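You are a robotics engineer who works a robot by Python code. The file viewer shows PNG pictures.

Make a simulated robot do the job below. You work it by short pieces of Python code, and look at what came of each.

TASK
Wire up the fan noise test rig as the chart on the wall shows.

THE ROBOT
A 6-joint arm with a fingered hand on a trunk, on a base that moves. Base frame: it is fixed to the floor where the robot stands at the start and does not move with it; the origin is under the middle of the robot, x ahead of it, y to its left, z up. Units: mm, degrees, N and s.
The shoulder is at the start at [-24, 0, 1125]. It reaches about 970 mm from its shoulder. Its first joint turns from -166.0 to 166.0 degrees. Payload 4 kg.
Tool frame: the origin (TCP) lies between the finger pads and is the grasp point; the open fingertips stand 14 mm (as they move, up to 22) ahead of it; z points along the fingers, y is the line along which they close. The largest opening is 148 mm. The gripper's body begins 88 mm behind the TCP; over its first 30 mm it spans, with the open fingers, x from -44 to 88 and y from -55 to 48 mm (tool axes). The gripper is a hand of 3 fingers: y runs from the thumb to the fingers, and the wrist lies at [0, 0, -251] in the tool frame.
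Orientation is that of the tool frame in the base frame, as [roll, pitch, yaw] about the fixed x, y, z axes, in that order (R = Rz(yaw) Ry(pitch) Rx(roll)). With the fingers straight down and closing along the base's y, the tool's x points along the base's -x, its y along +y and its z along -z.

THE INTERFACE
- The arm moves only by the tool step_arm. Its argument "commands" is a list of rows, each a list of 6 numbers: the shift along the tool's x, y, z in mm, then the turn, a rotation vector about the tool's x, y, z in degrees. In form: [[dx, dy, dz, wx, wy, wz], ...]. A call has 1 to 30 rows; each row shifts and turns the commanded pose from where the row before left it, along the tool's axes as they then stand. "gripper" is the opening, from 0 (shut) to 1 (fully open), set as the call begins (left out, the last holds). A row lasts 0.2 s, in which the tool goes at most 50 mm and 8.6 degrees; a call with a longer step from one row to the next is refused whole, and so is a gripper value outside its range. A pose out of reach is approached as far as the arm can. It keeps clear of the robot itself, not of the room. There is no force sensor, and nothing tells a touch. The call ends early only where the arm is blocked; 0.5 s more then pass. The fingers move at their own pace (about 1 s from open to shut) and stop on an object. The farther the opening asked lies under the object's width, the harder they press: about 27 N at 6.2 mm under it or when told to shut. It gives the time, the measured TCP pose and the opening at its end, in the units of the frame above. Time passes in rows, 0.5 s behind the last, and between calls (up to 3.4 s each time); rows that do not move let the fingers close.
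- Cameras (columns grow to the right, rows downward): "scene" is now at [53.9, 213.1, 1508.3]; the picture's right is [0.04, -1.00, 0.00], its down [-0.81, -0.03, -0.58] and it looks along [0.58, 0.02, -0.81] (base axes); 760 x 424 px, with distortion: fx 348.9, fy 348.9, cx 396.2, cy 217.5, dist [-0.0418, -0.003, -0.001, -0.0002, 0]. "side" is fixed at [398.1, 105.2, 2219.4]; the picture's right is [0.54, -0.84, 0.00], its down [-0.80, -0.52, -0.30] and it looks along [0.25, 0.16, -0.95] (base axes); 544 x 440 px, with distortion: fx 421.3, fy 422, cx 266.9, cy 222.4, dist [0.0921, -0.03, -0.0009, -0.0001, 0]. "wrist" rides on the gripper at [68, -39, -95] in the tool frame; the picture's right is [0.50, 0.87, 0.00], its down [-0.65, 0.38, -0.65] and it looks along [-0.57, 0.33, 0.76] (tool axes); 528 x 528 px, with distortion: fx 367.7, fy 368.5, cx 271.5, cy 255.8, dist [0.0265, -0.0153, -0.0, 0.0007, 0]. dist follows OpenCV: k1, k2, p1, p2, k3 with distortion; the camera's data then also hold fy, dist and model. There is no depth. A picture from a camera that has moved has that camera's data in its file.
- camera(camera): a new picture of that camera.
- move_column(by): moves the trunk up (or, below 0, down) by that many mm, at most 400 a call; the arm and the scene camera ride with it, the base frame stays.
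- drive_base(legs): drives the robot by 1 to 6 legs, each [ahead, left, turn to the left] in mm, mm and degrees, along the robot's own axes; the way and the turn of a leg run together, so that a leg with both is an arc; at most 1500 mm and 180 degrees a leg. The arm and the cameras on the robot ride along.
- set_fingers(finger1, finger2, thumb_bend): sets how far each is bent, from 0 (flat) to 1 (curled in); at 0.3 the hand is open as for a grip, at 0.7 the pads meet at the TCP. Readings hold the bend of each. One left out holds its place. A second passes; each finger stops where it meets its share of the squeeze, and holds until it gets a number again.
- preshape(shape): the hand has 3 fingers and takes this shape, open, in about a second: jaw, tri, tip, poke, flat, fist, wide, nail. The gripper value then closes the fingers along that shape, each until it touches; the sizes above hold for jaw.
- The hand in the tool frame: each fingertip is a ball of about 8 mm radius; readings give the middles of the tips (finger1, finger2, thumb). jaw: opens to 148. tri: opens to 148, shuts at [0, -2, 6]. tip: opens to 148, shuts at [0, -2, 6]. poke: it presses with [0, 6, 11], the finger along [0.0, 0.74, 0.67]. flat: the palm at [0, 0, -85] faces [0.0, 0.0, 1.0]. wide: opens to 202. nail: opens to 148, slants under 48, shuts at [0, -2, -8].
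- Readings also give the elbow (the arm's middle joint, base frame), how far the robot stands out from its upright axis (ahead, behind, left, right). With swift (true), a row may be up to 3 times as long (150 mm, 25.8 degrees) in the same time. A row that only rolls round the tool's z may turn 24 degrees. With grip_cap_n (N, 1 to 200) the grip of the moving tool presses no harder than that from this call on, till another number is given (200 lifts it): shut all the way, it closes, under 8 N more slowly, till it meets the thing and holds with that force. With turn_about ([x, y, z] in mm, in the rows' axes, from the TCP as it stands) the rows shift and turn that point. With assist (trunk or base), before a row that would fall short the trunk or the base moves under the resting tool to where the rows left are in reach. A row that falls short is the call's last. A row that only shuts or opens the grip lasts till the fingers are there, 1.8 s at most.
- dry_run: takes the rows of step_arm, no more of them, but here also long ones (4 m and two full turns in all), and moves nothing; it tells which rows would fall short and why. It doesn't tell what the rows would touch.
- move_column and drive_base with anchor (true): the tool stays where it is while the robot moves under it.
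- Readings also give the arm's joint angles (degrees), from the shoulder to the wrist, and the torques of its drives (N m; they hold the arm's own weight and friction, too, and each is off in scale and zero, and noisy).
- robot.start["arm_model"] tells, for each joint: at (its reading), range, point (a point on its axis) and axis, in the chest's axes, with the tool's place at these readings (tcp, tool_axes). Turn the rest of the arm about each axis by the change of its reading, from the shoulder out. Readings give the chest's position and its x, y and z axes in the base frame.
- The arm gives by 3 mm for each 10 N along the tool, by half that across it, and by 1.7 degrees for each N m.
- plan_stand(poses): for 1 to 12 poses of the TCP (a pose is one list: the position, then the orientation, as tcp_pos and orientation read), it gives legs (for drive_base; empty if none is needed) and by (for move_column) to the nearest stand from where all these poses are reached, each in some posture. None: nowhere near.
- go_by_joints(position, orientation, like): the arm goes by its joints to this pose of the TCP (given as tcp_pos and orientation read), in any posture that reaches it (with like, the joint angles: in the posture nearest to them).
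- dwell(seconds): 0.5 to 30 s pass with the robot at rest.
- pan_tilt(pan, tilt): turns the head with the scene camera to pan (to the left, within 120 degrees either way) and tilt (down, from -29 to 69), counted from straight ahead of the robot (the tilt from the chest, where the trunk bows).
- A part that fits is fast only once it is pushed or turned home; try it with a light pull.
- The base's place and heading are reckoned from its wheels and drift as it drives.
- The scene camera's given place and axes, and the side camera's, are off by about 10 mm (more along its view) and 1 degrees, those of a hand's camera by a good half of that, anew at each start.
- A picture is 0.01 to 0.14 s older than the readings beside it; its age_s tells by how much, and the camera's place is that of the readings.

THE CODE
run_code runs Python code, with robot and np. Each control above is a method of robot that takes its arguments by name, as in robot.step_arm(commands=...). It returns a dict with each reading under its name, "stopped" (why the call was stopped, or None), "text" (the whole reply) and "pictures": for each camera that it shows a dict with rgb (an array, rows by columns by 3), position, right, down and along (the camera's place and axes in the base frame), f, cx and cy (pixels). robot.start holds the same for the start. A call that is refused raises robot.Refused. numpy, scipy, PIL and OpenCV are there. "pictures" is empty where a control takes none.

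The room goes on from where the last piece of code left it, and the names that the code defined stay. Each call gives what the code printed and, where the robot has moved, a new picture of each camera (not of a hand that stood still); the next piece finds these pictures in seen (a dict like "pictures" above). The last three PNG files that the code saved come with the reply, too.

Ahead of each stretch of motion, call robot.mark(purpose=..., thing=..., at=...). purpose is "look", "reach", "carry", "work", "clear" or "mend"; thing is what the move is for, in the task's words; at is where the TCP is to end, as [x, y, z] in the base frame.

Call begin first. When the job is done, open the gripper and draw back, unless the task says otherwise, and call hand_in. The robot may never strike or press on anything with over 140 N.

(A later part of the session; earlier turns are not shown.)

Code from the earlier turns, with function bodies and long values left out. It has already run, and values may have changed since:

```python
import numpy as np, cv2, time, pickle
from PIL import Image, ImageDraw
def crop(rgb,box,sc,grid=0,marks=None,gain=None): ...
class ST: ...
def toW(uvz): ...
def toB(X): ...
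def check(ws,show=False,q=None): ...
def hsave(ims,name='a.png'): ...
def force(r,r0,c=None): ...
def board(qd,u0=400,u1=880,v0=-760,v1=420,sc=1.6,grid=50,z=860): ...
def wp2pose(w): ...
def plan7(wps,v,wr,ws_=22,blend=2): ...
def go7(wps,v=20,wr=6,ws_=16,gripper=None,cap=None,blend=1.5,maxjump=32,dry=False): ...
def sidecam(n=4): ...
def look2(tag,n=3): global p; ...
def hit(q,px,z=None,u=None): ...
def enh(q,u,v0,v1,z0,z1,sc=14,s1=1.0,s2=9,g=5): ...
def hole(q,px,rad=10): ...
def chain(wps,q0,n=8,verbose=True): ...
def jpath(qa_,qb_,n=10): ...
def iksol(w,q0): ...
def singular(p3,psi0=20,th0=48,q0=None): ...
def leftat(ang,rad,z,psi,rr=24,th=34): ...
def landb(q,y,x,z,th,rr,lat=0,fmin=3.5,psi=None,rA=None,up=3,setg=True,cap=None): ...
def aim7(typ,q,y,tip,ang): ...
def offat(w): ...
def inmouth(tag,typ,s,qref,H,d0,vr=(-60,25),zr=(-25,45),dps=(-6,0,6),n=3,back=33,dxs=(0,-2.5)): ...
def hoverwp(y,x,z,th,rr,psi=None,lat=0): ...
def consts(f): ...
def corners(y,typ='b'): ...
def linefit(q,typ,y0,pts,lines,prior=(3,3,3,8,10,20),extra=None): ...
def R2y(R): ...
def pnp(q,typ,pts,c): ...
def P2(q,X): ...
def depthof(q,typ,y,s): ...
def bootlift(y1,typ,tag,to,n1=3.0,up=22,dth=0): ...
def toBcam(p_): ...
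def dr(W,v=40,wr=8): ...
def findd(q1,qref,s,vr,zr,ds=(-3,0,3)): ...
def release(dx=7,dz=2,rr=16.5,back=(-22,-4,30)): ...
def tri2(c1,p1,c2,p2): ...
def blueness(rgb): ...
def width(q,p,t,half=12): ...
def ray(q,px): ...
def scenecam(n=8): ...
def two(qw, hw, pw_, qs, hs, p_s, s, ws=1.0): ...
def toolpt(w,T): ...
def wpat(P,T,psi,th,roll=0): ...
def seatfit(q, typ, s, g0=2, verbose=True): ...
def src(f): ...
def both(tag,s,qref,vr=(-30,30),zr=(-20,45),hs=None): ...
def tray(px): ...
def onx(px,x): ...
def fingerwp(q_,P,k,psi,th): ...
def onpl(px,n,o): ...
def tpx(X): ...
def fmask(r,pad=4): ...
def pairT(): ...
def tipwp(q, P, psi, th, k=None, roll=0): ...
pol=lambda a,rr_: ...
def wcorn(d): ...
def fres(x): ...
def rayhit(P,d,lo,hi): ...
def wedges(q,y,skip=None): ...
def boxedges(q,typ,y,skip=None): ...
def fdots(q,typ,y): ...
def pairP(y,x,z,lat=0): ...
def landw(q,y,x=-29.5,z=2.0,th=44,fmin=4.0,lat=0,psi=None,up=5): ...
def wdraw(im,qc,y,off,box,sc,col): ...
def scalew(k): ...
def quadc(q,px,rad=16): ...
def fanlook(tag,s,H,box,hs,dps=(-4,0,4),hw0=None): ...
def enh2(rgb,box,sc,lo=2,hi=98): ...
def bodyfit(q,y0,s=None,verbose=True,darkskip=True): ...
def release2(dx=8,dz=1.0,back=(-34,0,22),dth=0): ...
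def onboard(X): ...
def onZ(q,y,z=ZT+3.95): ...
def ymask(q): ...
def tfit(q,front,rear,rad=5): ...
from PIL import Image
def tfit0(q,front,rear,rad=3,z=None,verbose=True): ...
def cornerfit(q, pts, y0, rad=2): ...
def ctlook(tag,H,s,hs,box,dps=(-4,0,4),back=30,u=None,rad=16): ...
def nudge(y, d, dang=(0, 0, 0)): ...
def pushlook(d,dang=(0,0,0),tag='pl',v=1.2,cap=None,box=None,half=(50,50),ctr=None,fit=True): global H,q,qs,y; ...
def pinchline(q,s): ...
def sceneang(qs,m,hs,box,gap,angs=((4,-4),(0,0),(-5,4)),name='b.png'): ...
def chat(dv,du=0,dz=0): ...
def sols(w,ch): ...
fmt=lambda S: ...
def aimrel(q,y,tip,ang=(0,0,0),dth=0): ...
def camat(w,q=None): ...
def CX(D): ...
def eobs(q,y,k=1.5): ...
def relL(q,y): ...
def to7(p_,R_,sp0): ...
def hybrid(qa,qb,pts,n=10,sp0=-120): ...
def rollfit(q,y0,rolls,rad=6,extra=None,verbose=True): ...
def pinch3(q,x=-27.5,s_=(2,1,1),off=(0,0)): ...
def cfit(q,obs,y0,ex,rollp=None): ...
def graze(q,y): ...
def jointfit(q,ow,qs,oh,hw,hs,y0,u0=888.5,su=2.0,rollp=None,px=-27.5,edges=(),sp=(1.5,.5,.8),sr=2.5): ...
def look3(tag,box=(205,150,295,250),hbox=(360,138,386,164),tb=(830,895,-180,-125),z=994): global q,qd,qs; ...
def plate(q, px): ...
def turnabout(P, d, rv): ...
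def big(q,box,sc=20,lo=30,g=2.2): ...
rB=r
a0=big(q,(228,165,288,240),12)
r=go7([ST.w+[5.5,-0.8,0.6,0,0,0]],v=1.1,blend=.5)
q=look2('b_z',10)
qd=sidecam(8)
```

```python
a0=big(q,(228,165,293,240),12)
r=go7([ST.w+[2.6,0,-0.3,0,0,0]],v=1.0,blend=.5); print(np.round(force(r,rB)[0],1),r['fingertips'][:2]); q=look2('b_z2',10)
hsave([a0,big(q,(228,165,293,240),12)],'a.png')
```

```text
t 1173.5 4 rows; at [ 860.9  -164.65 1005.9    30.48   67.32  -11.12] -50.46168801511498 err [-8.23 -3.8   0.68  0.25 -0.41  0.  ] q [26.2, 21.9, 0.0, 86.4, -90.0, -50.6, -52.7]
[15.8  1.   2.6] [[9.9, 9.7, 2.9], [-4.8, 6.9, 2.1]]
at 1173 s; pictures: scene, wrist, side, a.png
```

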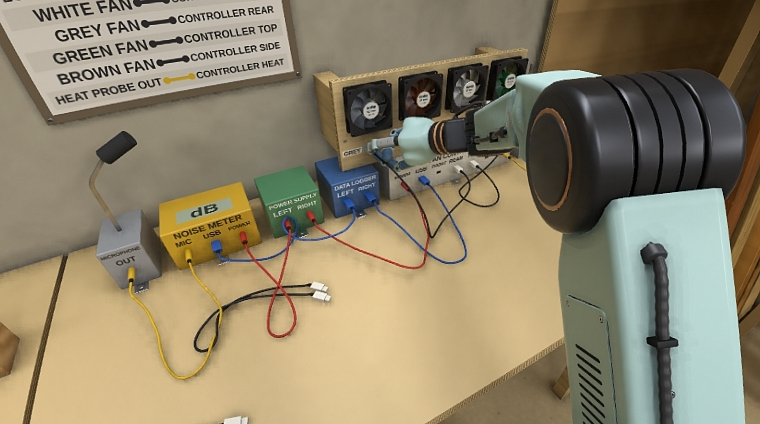

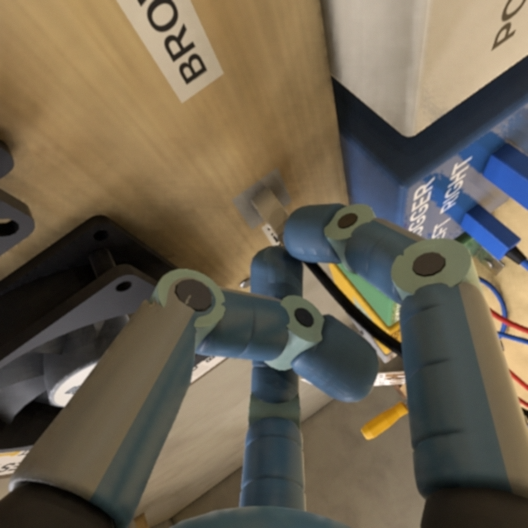

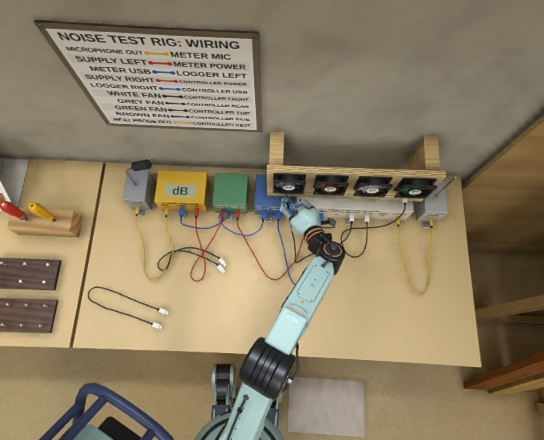

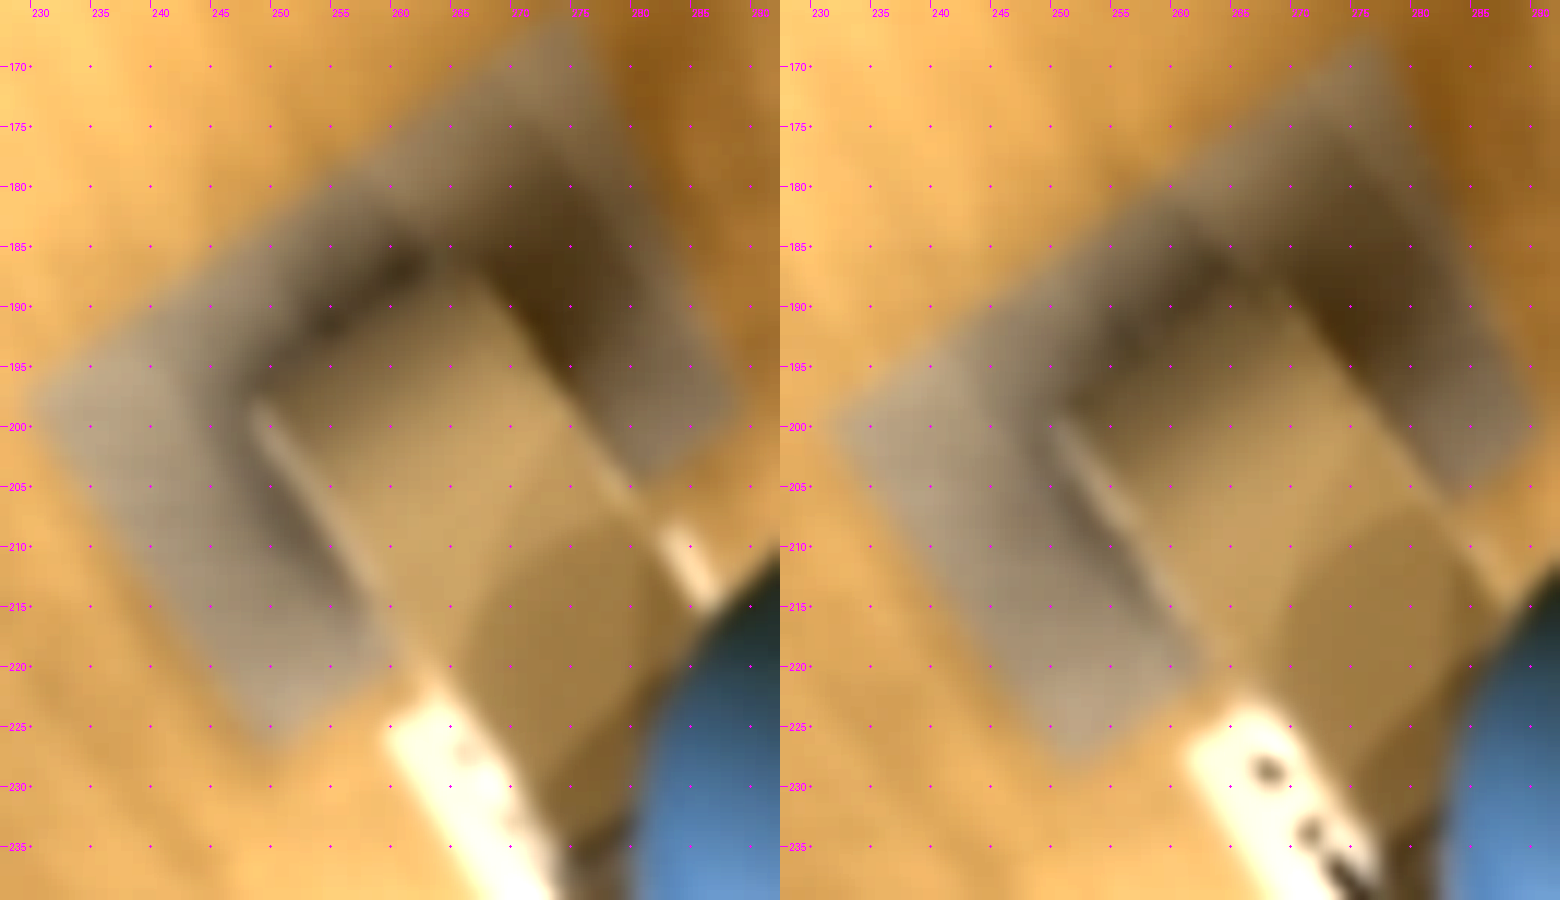

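```python
import time
robot.mark(purpose="clear", thing=ST.thing, at=list(np.round(toW(ST.w[:3]+np.array([-54,-20,8.5])),0)))
r=go7([ST.w+[-9,0,-1.5,0,0,0]],v=3,cap=14); print(force(r,rB)[0],r['fingertips'][:2])
r=robot.set_fingers(finger1=.655,finger2=.655); ST.r=r; print(r['fingertips'])
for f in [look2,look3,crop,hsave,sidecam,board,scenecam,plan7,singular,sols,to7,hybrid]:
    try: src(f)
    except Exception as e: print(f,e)
```

```text
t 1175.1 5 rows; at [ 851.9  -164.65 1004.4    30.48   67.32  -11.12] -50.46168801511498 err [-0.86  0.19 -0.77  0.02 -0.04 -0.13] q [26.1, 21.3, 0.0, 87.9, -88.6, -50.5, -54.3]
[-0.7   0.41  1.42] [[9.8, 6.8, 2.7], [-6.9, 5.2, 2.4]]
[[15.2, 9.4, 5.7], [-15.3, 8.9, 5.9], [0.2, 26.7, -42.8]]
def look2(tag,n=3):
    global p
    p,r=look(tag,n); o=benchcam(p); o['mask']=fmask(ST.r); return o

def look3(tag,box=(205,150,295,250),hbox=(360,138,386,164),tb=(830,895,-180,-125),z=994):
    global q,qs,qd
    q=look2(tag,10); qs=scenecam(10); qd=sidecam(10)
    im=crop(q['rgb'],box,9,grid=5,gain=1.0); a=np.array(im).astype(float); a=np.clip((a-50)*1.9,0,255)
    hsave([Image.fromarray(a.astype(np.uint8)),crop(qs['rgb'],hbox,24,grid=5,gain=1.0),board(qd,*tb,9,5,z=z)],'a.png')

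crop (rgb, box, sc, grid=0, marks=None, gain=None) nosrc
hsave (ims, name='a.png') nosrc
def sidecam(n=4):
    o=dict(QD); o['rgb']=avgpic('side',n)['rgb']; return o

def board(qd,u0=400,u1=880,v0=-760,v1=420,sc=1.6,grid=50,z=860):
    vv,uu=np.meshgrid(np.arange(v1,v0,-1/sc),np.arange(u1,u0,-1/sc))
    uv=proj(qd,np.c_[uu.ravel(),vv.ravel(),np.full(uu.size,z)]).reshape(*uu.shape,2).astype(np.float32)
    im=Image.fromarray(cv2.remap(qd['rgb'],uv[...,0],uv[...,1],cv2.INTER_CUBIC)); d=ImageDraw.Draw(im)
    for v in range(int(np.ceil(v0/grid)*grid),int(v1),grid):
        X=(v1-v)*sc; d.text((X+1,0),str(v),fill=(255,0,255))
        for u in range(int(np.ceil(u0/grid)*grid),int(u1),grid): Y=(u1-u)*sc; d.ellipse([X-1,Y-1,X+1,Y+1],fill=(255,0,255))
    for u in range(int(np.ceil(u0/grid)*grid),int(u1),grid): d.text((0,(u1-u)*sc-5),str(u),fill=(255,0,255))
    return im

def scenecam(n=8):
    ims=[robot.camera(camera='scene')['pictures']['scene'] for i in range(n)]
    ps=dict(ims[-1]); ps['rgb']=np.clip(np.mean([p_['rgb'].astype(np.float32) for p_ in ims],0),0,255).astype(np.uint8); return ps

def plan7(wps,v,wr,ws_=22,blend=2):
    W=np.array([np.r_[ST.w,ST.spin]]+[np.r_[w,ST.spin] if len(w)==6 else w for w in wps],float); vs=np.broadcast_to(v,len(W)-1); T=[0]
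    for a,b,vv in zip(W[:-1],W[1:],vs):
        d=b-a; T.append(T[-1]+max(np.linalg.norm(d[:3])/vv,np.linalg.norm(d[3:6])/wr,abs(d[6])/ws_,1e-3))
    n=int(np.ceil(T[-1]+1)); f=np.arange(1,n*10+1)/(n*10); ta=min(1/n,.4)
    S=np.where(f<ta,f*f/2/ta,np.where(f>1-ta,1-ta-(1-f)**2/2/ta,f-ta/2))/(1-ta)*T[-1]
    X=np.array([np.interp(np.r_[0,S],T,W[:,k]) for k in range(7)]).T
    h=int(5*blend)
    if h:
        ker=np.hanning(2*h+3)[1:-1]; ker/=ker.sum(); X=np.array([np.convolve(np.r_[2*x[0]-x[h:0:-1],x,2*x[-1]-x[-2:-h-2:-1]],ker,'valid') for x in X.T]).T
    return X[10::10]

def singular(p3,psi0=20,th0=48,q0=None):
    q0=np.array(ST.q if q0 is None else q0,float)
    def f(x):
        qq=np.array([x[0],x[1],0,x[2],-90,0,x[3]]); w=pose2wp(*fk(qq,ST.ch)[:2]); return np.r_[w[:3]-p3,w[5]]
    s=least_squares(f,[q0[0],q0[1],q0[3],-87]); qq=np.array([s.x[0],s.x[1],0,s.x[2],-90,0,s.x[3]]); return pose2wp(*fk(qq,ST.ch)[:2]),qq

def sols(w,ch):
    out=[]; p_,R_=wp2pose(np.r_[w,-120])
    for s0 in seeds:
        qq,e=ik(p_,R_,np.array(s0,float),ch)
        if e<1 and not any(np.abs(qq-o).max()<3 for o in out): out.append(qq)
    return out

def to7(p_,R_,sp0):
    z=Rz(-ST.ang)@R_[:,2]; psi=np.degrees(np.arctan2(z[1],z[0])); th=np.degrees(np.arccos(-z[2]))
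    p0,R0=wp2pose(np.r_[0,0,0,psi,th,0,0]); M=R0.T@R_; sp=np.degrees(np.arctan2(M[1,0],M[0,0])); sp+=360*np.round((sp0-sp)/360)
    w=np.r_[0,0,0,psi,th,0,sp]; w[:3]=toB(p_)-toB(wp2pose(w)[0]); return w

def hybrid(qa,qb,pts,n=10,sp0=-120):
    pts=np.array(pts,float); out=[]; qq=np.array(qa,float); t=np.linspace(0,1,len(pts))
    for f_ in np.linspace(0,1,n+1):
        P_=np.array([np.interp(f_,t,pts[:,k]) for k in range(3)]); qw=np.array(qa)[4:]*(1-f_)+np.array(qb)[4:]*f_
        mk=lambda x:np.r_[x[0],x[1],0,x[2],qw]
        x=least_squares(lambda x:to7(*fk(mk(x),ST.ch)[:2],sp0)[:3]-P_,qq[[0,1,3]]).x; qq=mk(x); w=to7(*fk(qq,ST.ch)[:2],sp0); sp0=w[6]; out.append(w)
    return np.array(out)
at 1176 s; pictures: scene, wrist, side
```

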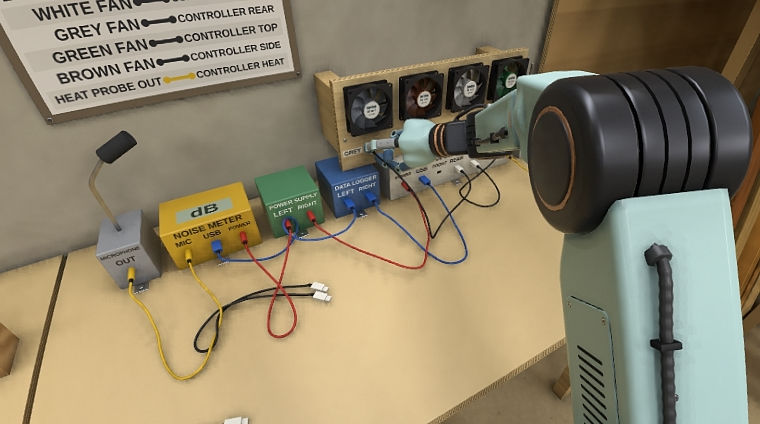

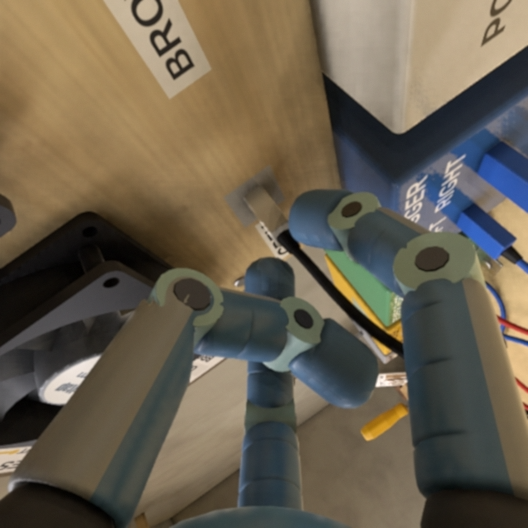

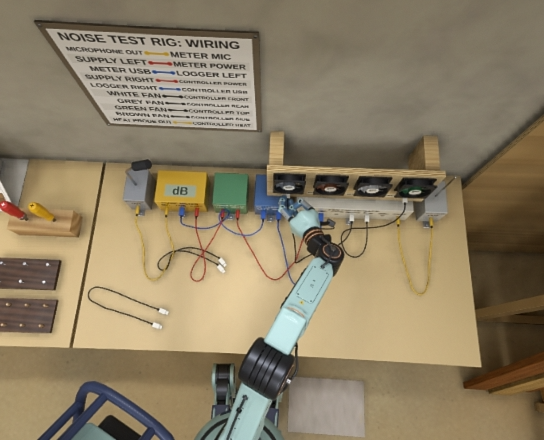

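```python
w0=ST.w.copy()
for d in [np.zeros(3),np.array([-10,-5,2.]),np.array([-45,-28,12.])]:
    p_,R_=wp2pose(np.r_[w0+np.r_[d,0,0,0],ST.spin])
    print([np.round(toB(p_+R_@np.array(t)),0).tolist() for t in ST.r['fingertips']])
q=look2('g',4)
# cord px in wrist
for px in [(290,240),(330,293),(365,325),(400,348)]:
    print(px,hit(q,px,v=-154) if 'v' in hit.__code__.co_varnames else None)
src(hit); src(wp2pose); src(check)
```

```text
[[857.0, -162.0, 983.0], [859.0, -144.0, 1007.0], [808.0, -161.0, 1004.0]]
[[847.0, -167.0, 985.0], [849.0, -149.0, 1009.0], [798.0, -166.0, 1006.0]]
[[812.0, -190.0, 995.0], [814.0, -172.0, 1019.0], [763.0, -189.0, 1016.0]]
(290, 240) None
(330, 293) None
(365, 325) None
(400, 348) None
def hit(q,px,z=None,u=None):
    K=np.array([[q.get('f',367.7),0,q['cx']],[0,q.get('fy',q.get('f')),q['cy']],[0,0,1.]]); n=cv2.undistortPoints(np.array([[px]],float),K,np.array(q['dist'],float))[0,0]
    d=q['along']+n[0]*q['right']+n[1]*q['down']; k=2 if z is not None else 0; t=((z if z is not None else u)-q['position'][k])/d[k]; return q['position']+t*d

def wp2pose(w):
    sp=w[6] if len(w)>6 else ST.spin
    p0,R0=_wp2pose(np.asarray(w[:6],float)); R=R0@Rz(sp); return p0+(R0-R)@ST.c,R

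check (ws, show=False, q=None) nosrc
at 1176 s; pictures: none, as the robot has not moved
```

```python
qd=sidecam(12)
im=board(qd,390,900,-620,520,1.7,50,z=860); im.save('a.png')
im=board(qd,430,800,0,520,3.4,25,z=860); im.save('b.png')
qs=scenecam(8); Image.fromarray(qs['rgb']).resize((1520,848),Image.BICUBIC).save('c.png')
try:
    import numba; print('numba',numba.__version__)
except Exception as e: print(e)
import os; print(os.cpu_count())
```

```text
No module named 'numba'
2
at 1176 s; pictures: a.png, b.png, c.png
```

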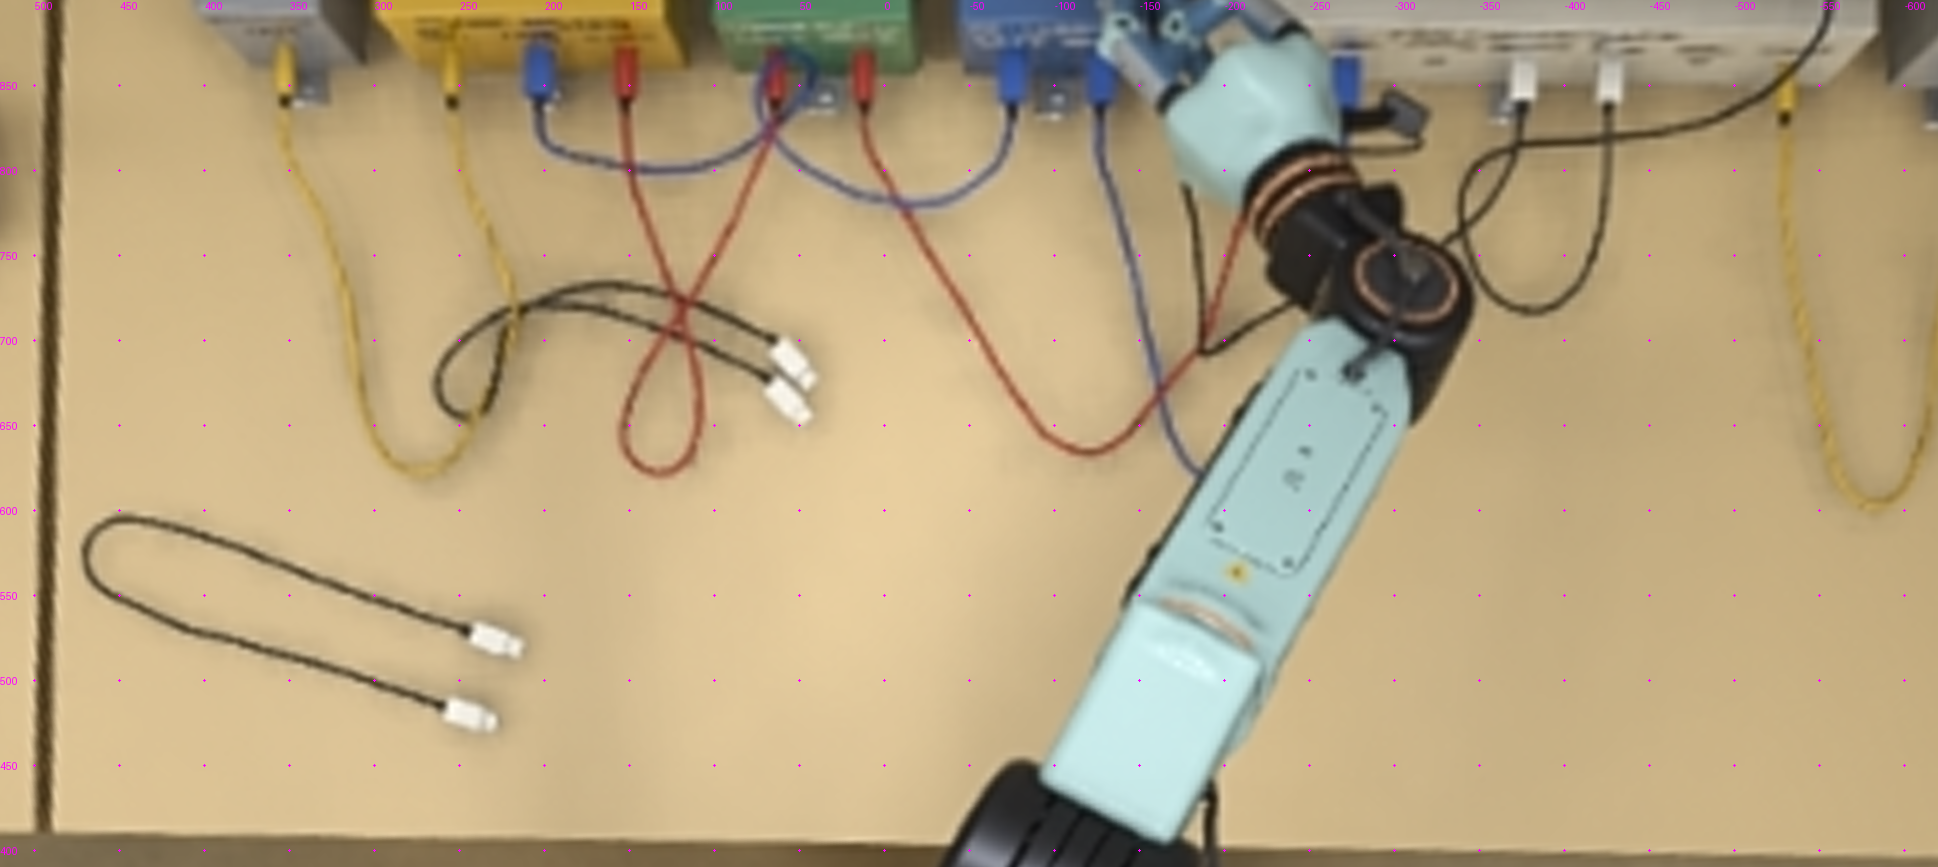

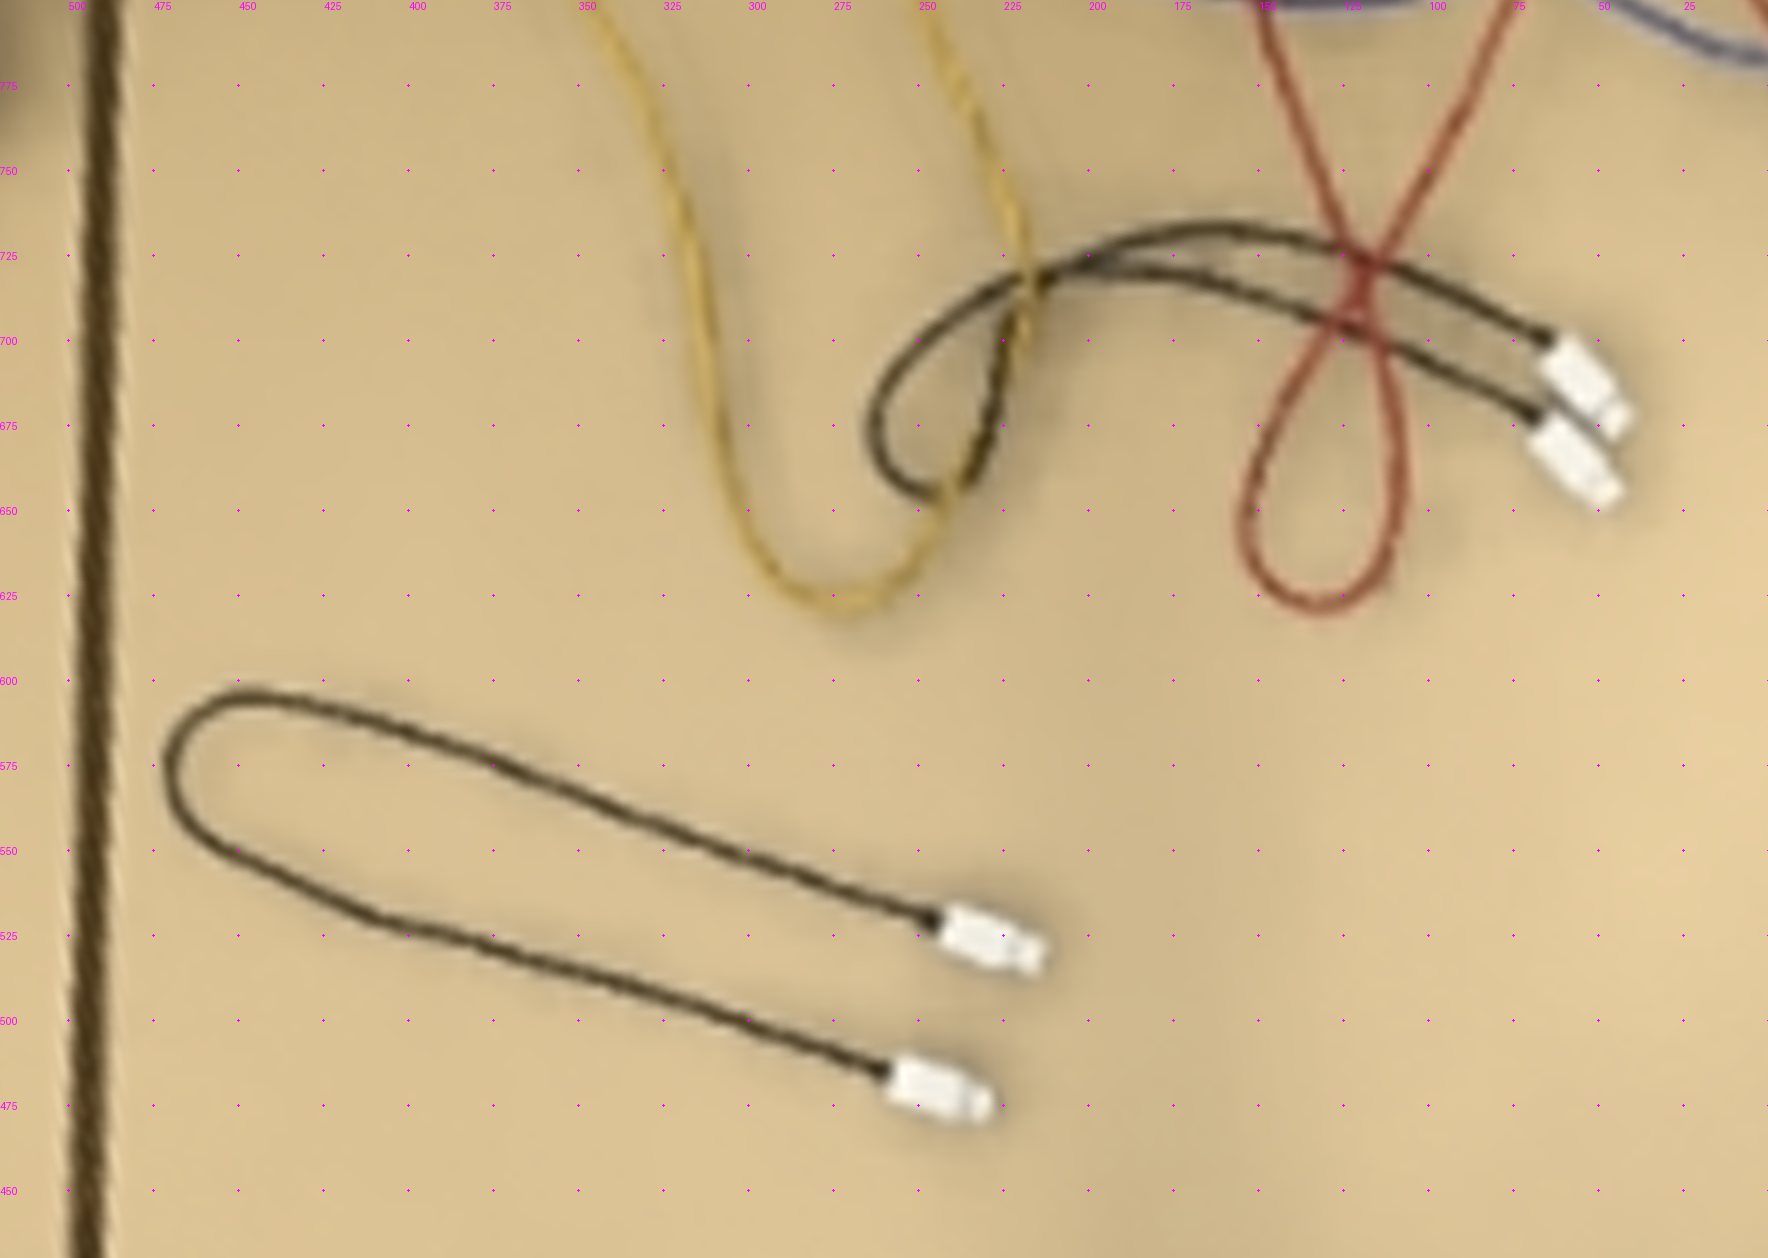

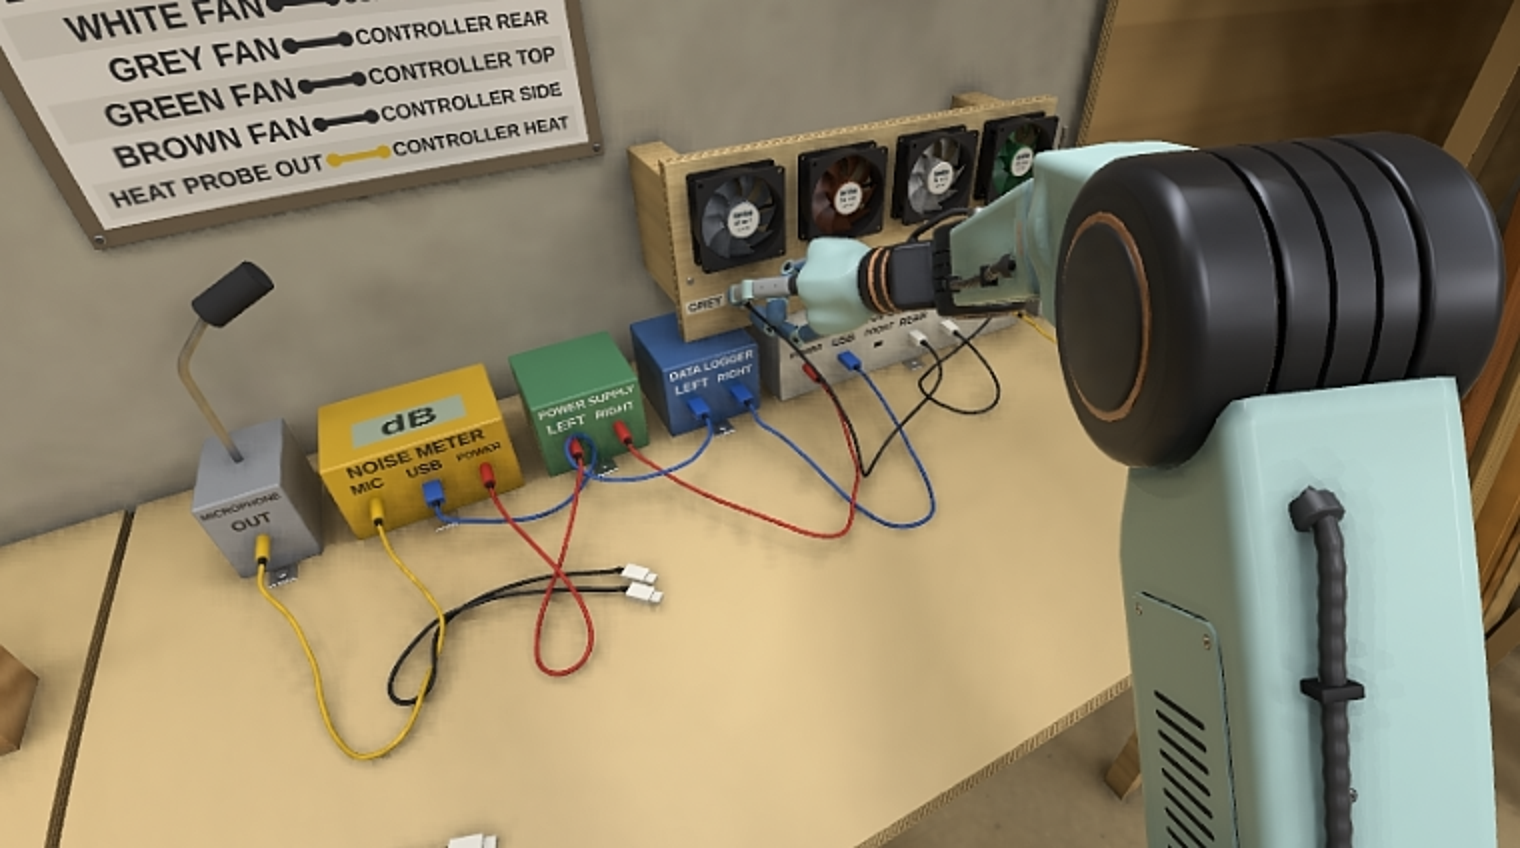

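```python
from scipy.spatial.transform import Rotation as Rot
def skw(a):
    o=np.zeros(a.shape[:-1]+(3,3)); o[...,0,1]=-a[...,2];o[...,0,2]=a[...,1];o[...,1,0]=a[...,2];o[...,1,2]=-a[...,0];o[...,2,0]=-a[...,1];o[...,2,1]=a[...,0]; return o
class Rod:
    # lengths mm, force unit = weight of 1 mm of cord
    def __init__(s,poly,ell=55,mp=350,mu=.7,N=24,gj=1.0,rest=None):
        poly=np.array(poly,float); d=np.r_[0,np.cumsum(np.linalg.norm(np.diff(poly,axis=0),axis=1))]
        t=np.linspace(0,d[-1],N+1); X=np.c_[np.interp(t,d,poly[:,0]),np.interp(t,d,poly[:,1])]
        s.l=np.linalg.norm(np.diff(X,axis=0),axis=1); a=np.unwrap(np.arctan2(*np.diff(X,axis=0).T[::-1])); a=np.r_[a,a[-1]]
        s.N=N; s.R=Rot.from_euler('z',a[:,None]).as_matrix(); s.R0=s.R[0].copy(); s.x0=np.r_[X[0],4.5]
        da=np.diff(np.r_[a[0],a]); s.rest=Rot.from_euler('z',(da if rest is None else rest)[:,None]).as_matrix()
        s.k=ell**3/s.l.mean(); s.kw=np.sqrt(np.array([gj,1,1])*s.k); s.mu=mu
        s.box=np.array([[x,y,z] for x in (3,25) for y in (-7,7) for z in (-4.5,4.5)]+[[33,y,z] for y in (-5,5) for z in (-2.5,2.5)]+[[16,0,0]],float)
        s.rad=np.r_[np.full(N,2.),np.zeros(12),-9]; s.m=np.r_[s.l,np.zeros(12),mp]; s.kc=300.; s.Nf=np.r_[s.l,np.zeros(12),0]; s.Nf[N+np.array([0,2,4,6])]=mp/4
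        s.P=s.pts(s.R)[0]; s.hist=[]; s.floor=None
    def pts(s,R):
        e=R[:-1,:,0]*s.l[:,None]; X=s.x0+np.cumsum(e,0); b=s.box@R[-1].T; return np.r_[X,X[-1]+b],e,b
    def ev(s,R,J=False):
        P,e,b=s.pts(R); Rp_=np.r_[s.R0[None],R[:-1]]
        r=Rot.from_matrix(np.einsum('nji,nkj,nkl->nil',s.rest,Rp_,R)).as_rotvec()*s.kw
        pen=np.minimum(P[:,2]-s.rad,0); dx=P-s.P; t=np.sqrt((dx[:,:2]**2).sum(1)+s.eps**2); cv=s.cv*(s.m+2)
        E=.5*(r**2).sum()+s.m@P[:,2]+.5*s.kc*(pen**2).sum()+s.mu*s.Nf@t+.5*cv@(dx**2).sum(1)
        if not J: return E
        n=s.N+1; M=len(P); JP=np.zeros((M,n,3,3)); tri=np.tril(np.ones((M,s.N))); JP[:,:s.N]=-tri[:,:,None,None]*skw(e)[None]; JP[s.N:,s.N]=-skw(b)
        JP=JP.transpose(0,2,1,3).reshape(M*3,n*3)
        g=cv[:,None]*dx; g[:,2]+=s.m+s.kc*pen; g[:,:2]+=(s.mu*s.Nf/t)[:,None]*dx[:,:2]
        h=np.c_[s.mu*s.Nf/t+cv,s.mu*s.Nf/t+cv,cv+s.kc*(P[:,2]-s.rad<.05)]
        JR=np.zeros((n,3,n,3)); i=np.arange(n); A=s.kw[None,:,None]*R.transpose(0,2,1); JR[i,:,i,:]=A; JR[i[1:],:,i[:-1],:]=-A[1:]; JR=JR.reshape(3*n,3*n)
        return E,JP.T@g.ravel()+JR.T@r.ravel(),JP.T@(h.ravel()[:,None]*JP)+JR.T@JR
    eps=.15; cv=.004
    def step(s,x0,R0,it=14):
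        s.x0=np.array(x0,float); s.R0=R0; lam=1e2
        for k in range(it):
            E,g,H=s.ev(s.R,True); d=-np.linalg.solve(H+lam*np.eye(len(g)),g); a=1.
            for j in range(8):
                Rn=Rot.from_rotvec(a*d.reshape(-1,3)).as_matrix()@s.R; En=s.ev(Rn)
                if En<E: break
                a*=.4
            if En<E: s.R=Rn
            if k%3==2: P=s.pts(s.R)[0]; s.Nf=.5*s.Nf+.5*np.minimum(-s.kc*np.minimum(P[:,2]-s.rad,0),800)
        s.P=s.pts(s.R)[0]; s.hist.append((s.x0.copy(),s.P.copy(),s.R[-1].copy()))
    def run(s,W,ds=5):
        # W rows: u,v,height of boot end,heading of plug,(nose-up)
        W=np.array(W,float)
        for a,b in zip(W[:-1],W[1:]):
            n=int(max(np.linalg.norm(b[:3]-a[:3])/ds,abs(b[3]-a[3])/3,1))
            for f in np.arange(1,n+1)/n:
                w=a+(b-a)*f; s.step(w[:3],Rot.from_euler('ZY',[w[3]+180,w[4] if len(w)>4 else 0],degrees=True).as_matrix())
        for k in range(6): s.step(s.x0,s.R0)
        return s
    def res(s):
        R=s.R[-1]; return np.round(np.r_[s.P[s.N-1,:2],np.degrees(np.arctan2(R[1,0],R[0,0])),np.degrees(np.arctan2(R[2,1],R[2,2]))]).astype(int).tolist()
def drawrods(rods,name='a.png',sc=.8):
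    ims=[]
    for s in rods:
        im=Image.new('RGB',(int(1100*sc),int(520*sc)),'white'); d=ImageDraw.Draw(im); T=lambda P:[((550-p[1])*sc,(880-p[0])*sc) for p in P]
        d.line(T([[405,550],[405,-550]]),fill='brown'); 
        for k,(x0,P,R) in enumerate(s.hist):
            if k%14==0: d.line(T(np.r_[[x0],P[:s.N]]),fill=(170,170,255))
        d.line(T([P[-1] for x0,P,R in s.hist]),fill='red'); x0,P,R=s.hist[-1]; d.line(T(np.r_[[x0],P[:s.N],P[-1:]]),fill='black',width=2); d.text((3,3),str(s.res())+getattr(s,'tag',''),fill='black'); ims.append(np.array(im))
    if len(ims)%2: ims.append(ims[0]*0+255)
    Image.fromarray(np.vstack([np.hstack(ims[i:i+2]) for i in range(0,len(ims),2)])).save(name)
polyC=[(529,246),(550,305),(575,375),(590,422),(596,447),(590,462),(575,470),(560,464),(548,450),(530,408),(510,335),(485,260)]
t0=time.time(); rods=[]
WB=[(529,246,4.5,-110),(529,246,26,-110),(555,100,128,-110),(600,40,258,-80),(645,-55,318,-62),(700,-185,263,-50),(745,-290,163,-5),(765,-362,88,-2),(772,-369,68,0),(820,-369,41,0)]
for ell,mp in [(45,350),(65,350)]:
    s_=Rod(polyC,ell,mp).run(WB); s_.tag=' B-like %d %d'%(ell,mp); rods.append(s_); print(s_.res(),time.time()-t0)
drawrods(rods)
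```

```text
[581, 31, 114, 0] 9.136462688446045
[576, 24, 114, 0] 16.381988286972046
at 1176 s; pictures: a.png
```

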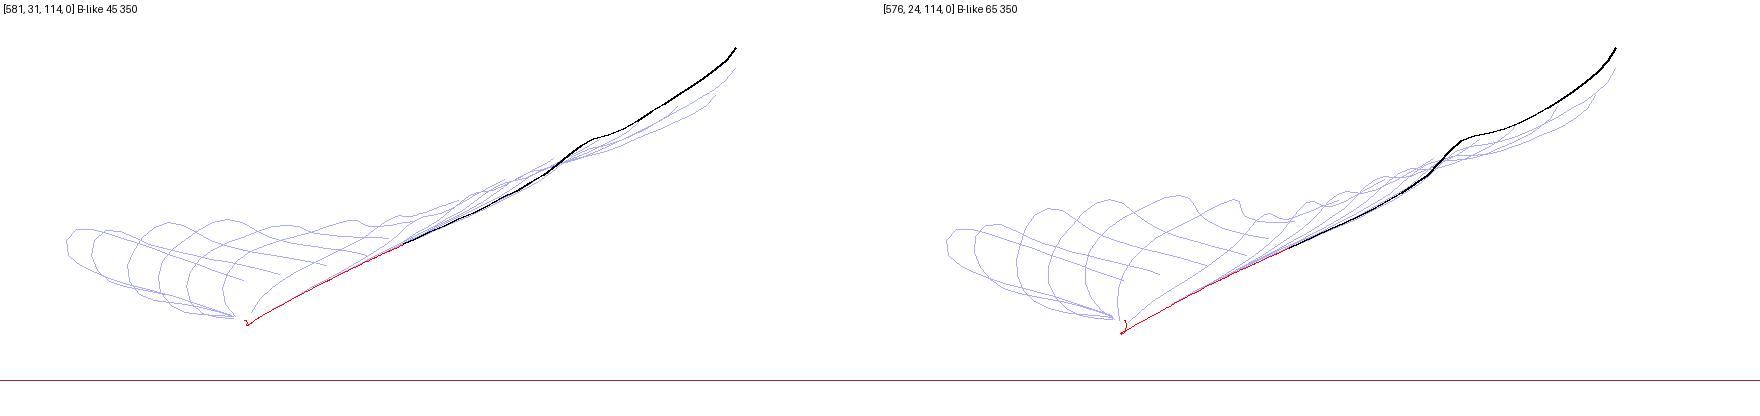

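```python
WL1=[(529,246,4.5,-108),(529,246,26,-108),(520,150,35,-100),(530,0,40,-85),(590,-170,50,-55),(690,-290,62,-20),(772,-319,68,0),(820,-319,41,0)]
t0=time.time(); rods=[]
for ell,mp,gj in [(50,80,1),(65,80,1),(50,160,3)]:
    for nm,W in [('B',WB),('L1',WL1)]:
        s_=Rod(polyC,ell,mp,gj=gj).run(W,ds=6); s_.tag=' %s %d %d %d'%(nm,ell,mp,gj); rods.append(s_); print(s_.tag,s_.res(),round(time.time()-t0))
drawrods(rods)
```

```text
B 50 80 1 [580, 27, 114, 0] 7
 L1 50 80 1 [549, 55, 114, 0] 12
 B 65 80 1 [573, 14, 113, 0] 18
 L1 65 80 1 [535, 37, 115, 0] 22
 B 50 160 3 [574, 25, 114, 0] 27
 L1 50 160 3 [553, 59, 113, 0] 32
at 1176 s; pictures: a.png
```

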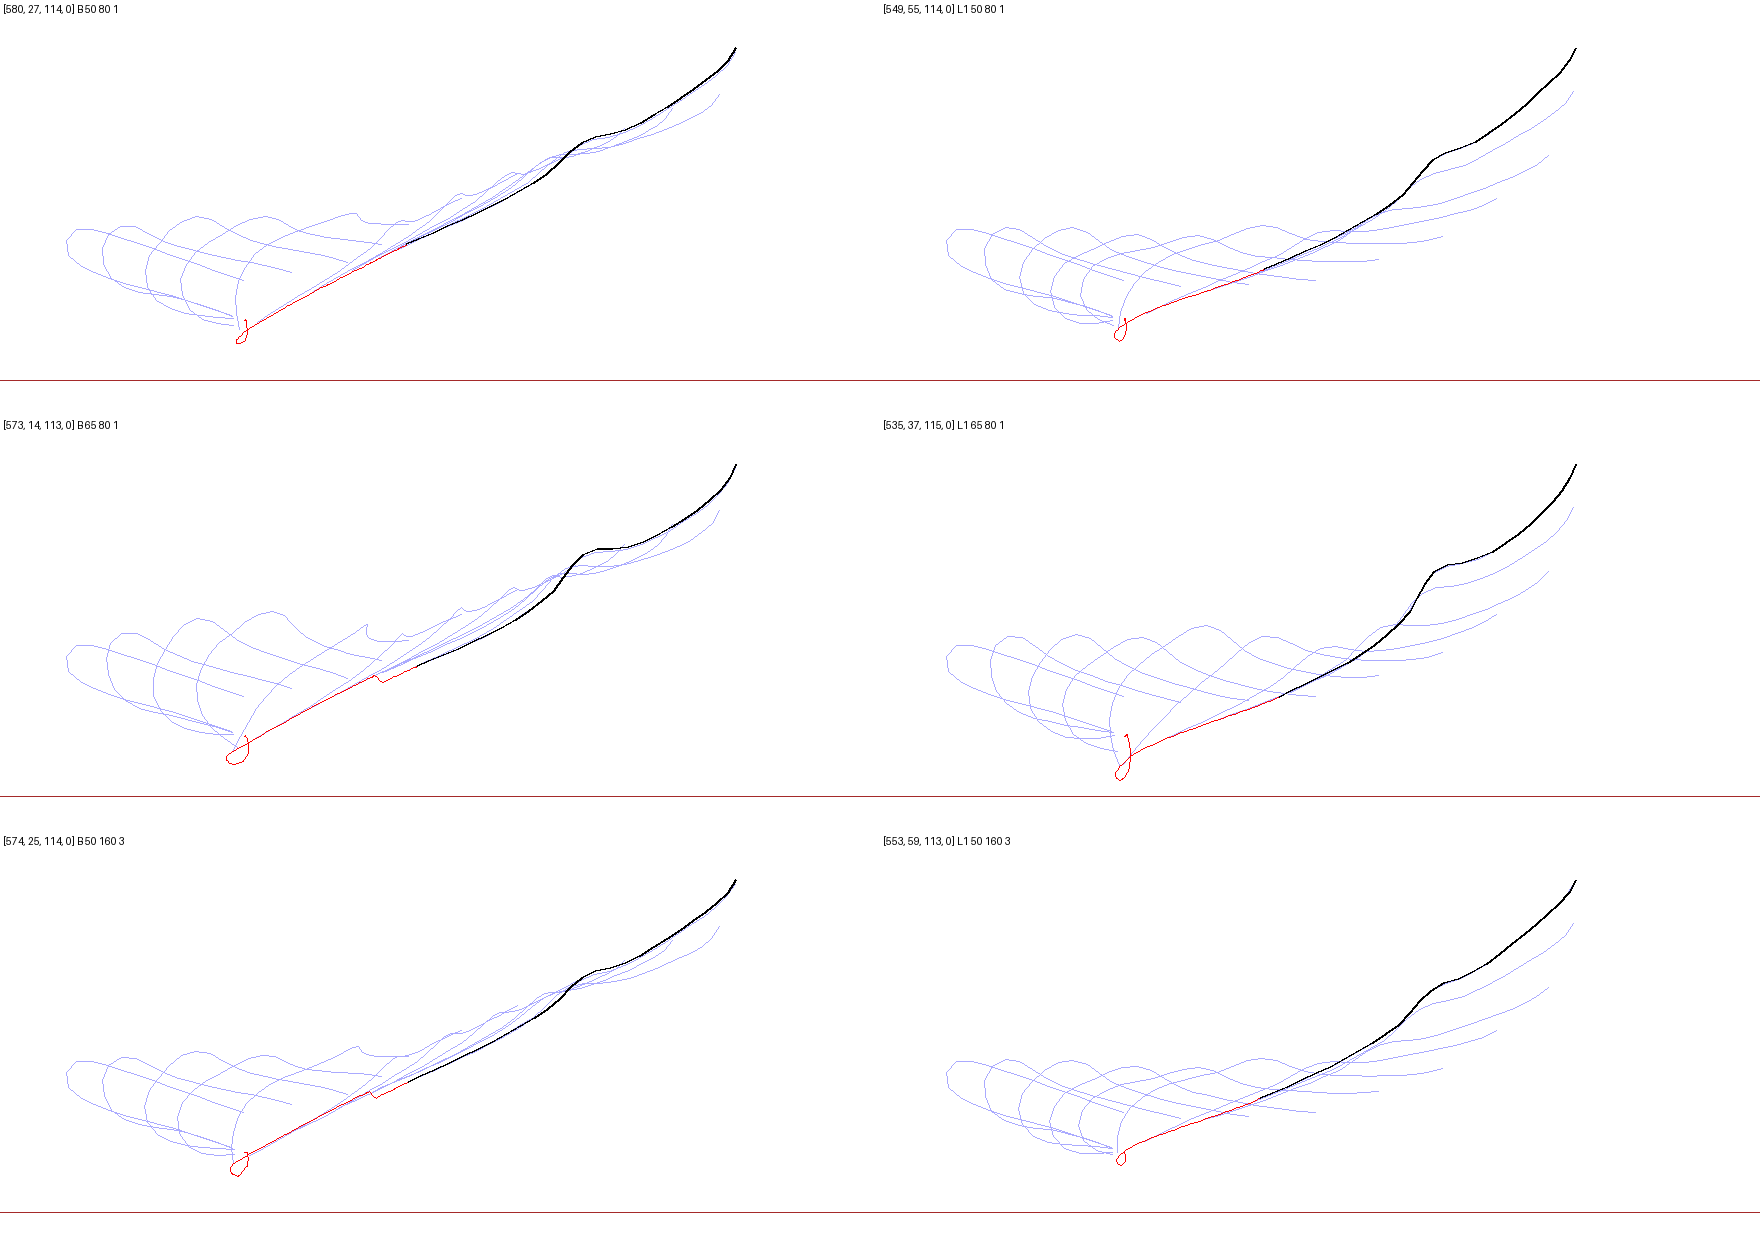

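```python
class Rod2(Rod):
    tgt=None
    def ev(s,R,J=False):
        o=Rod.ev(s,R,J)
        if s.tgt is None: return o
        P,e,b=s.pts(R); kp=200.; kr=30*s.k; dp=P[s.N-1]-s.tgt[0]; dr_=Rot.from_matrix(R[-1]@s.tgt[1].T).as_rotvec(); E2=.5*kp*dp@dp+.5*kr*dr_@dr_
        if not J: return o+E2
        E,g,H=o; Jp=np.zeros((3,3*(s.N+1))); Jp[:,:3*s.N]=(-skw(e)).transpose(1,0,2).reshape(3,-1); g=g+kp*Jp.T@dp; g[-3:]+=kr*dr_; H=H+kp*Jp.T@Jp; H[-3:,-3:]+=kr*np.eye(3); return E+E2,g,H
    def run2(s,W,ds=6):
        r_=s.res(); W=np.array([np.r_[s.P[s.N-1],r_[2]%360]]+[list(w) for w in W],float); s.hist=s.hist[-1:]; s.tq=[]
        for a,b in zip(W[:-1],W[1:]):
            n=int(max(np.linalg.norm(b[:3]-a[:3])/ds,abs(b[3]-a[3])/3,1))
            for f in np.arange(1,n+1)/n:
                w=a+(b-a)*f; s.tgt=(w[:3],Rot.from_euler('z',w[3],degrees=True).as_matrix()); s.step(s.x0,s.R0); s.tq.append(s.tors())
        for k in range(10): s.step(s.x0,s.R0)
        s.tq.append(s.tors()); return s
    def tors(s): return np.degrees(Rot.from_matrix(s.R[-2].T@s.R[-1]).as_rotvec())
WL2=[(485,260,4.5,-106),(485,260,26,-106),(470,160,35,-98),(495,0,40,-78),(580,-170,50,-52),(690,-290,62,-20),(772,-319,68,0),(820,-319,41,0)]
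W2=[(545,45,30,114),(560,0,70,100),(620,-150,120,60),(720,-320,140,15),(800,-396,140,0),(858,-396,136,0)]
t0=time.time(); rods=[]; import copy
for ell,mp,gj in [(58,120,1.5)]:
    for nm,pl,W in [('C1',polyC,WL1),('C2',polyC[::-1],WL2)]:
        s_=Rod2(pl,ell,mp,gj=gj).run(W,ds=6); s_.tag=' %s %d %d %d'%(nm,ell,mp,gj); rods.append(s_); print(s_.tag,s_.res(),round(time.time()-t0))
        s2=copy.deepcopy(s_).run2(W2); rods.append(s2); print(np.round(np.array(s2.tq)[::12,0],1),np.round(s2.tq[-1],1)); print(np.round(s2.P[:24:2]).astype(int).tolist())
drawrods(rods)
```

```text
C1 58 120 1 [548, 52, 114, 0] 5
[  0.2  -1.5  -6.5 -12.1 -15.5 -17.3  -6.2  -7.8  -8.6] [-8.8 34.7 11.3]
[[801, -319, 34], [767, -317, 14], [732, -303, 2], [716, -268, 3], [736, -235, 6], [772, -222, 2], [797, -247, 4], [799, -284, 19], [804, -318, 38], [812, -348, 64], [823, -373, 93], [842, -391, 123]]
 C2 58 120 1 [582, 67, 109, 0] 15
[  0.1  -0.8  -6.4 -11.2  -8.4  14.4   8.8   4.3   3.6] [ 3.5 29.8 17.9]
[[801, -323, 35], [767, -335, 19], [729, -339, 6], [696, -319, 2], [693, -281, 2], [719, -253, 2], [752, -264, 6], [766, -299, 20], [783, -328, 40], [801, -353, 66], [819, -373, 95], [841, -390, 124]]
at 1176 s; pictures: a.png
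```

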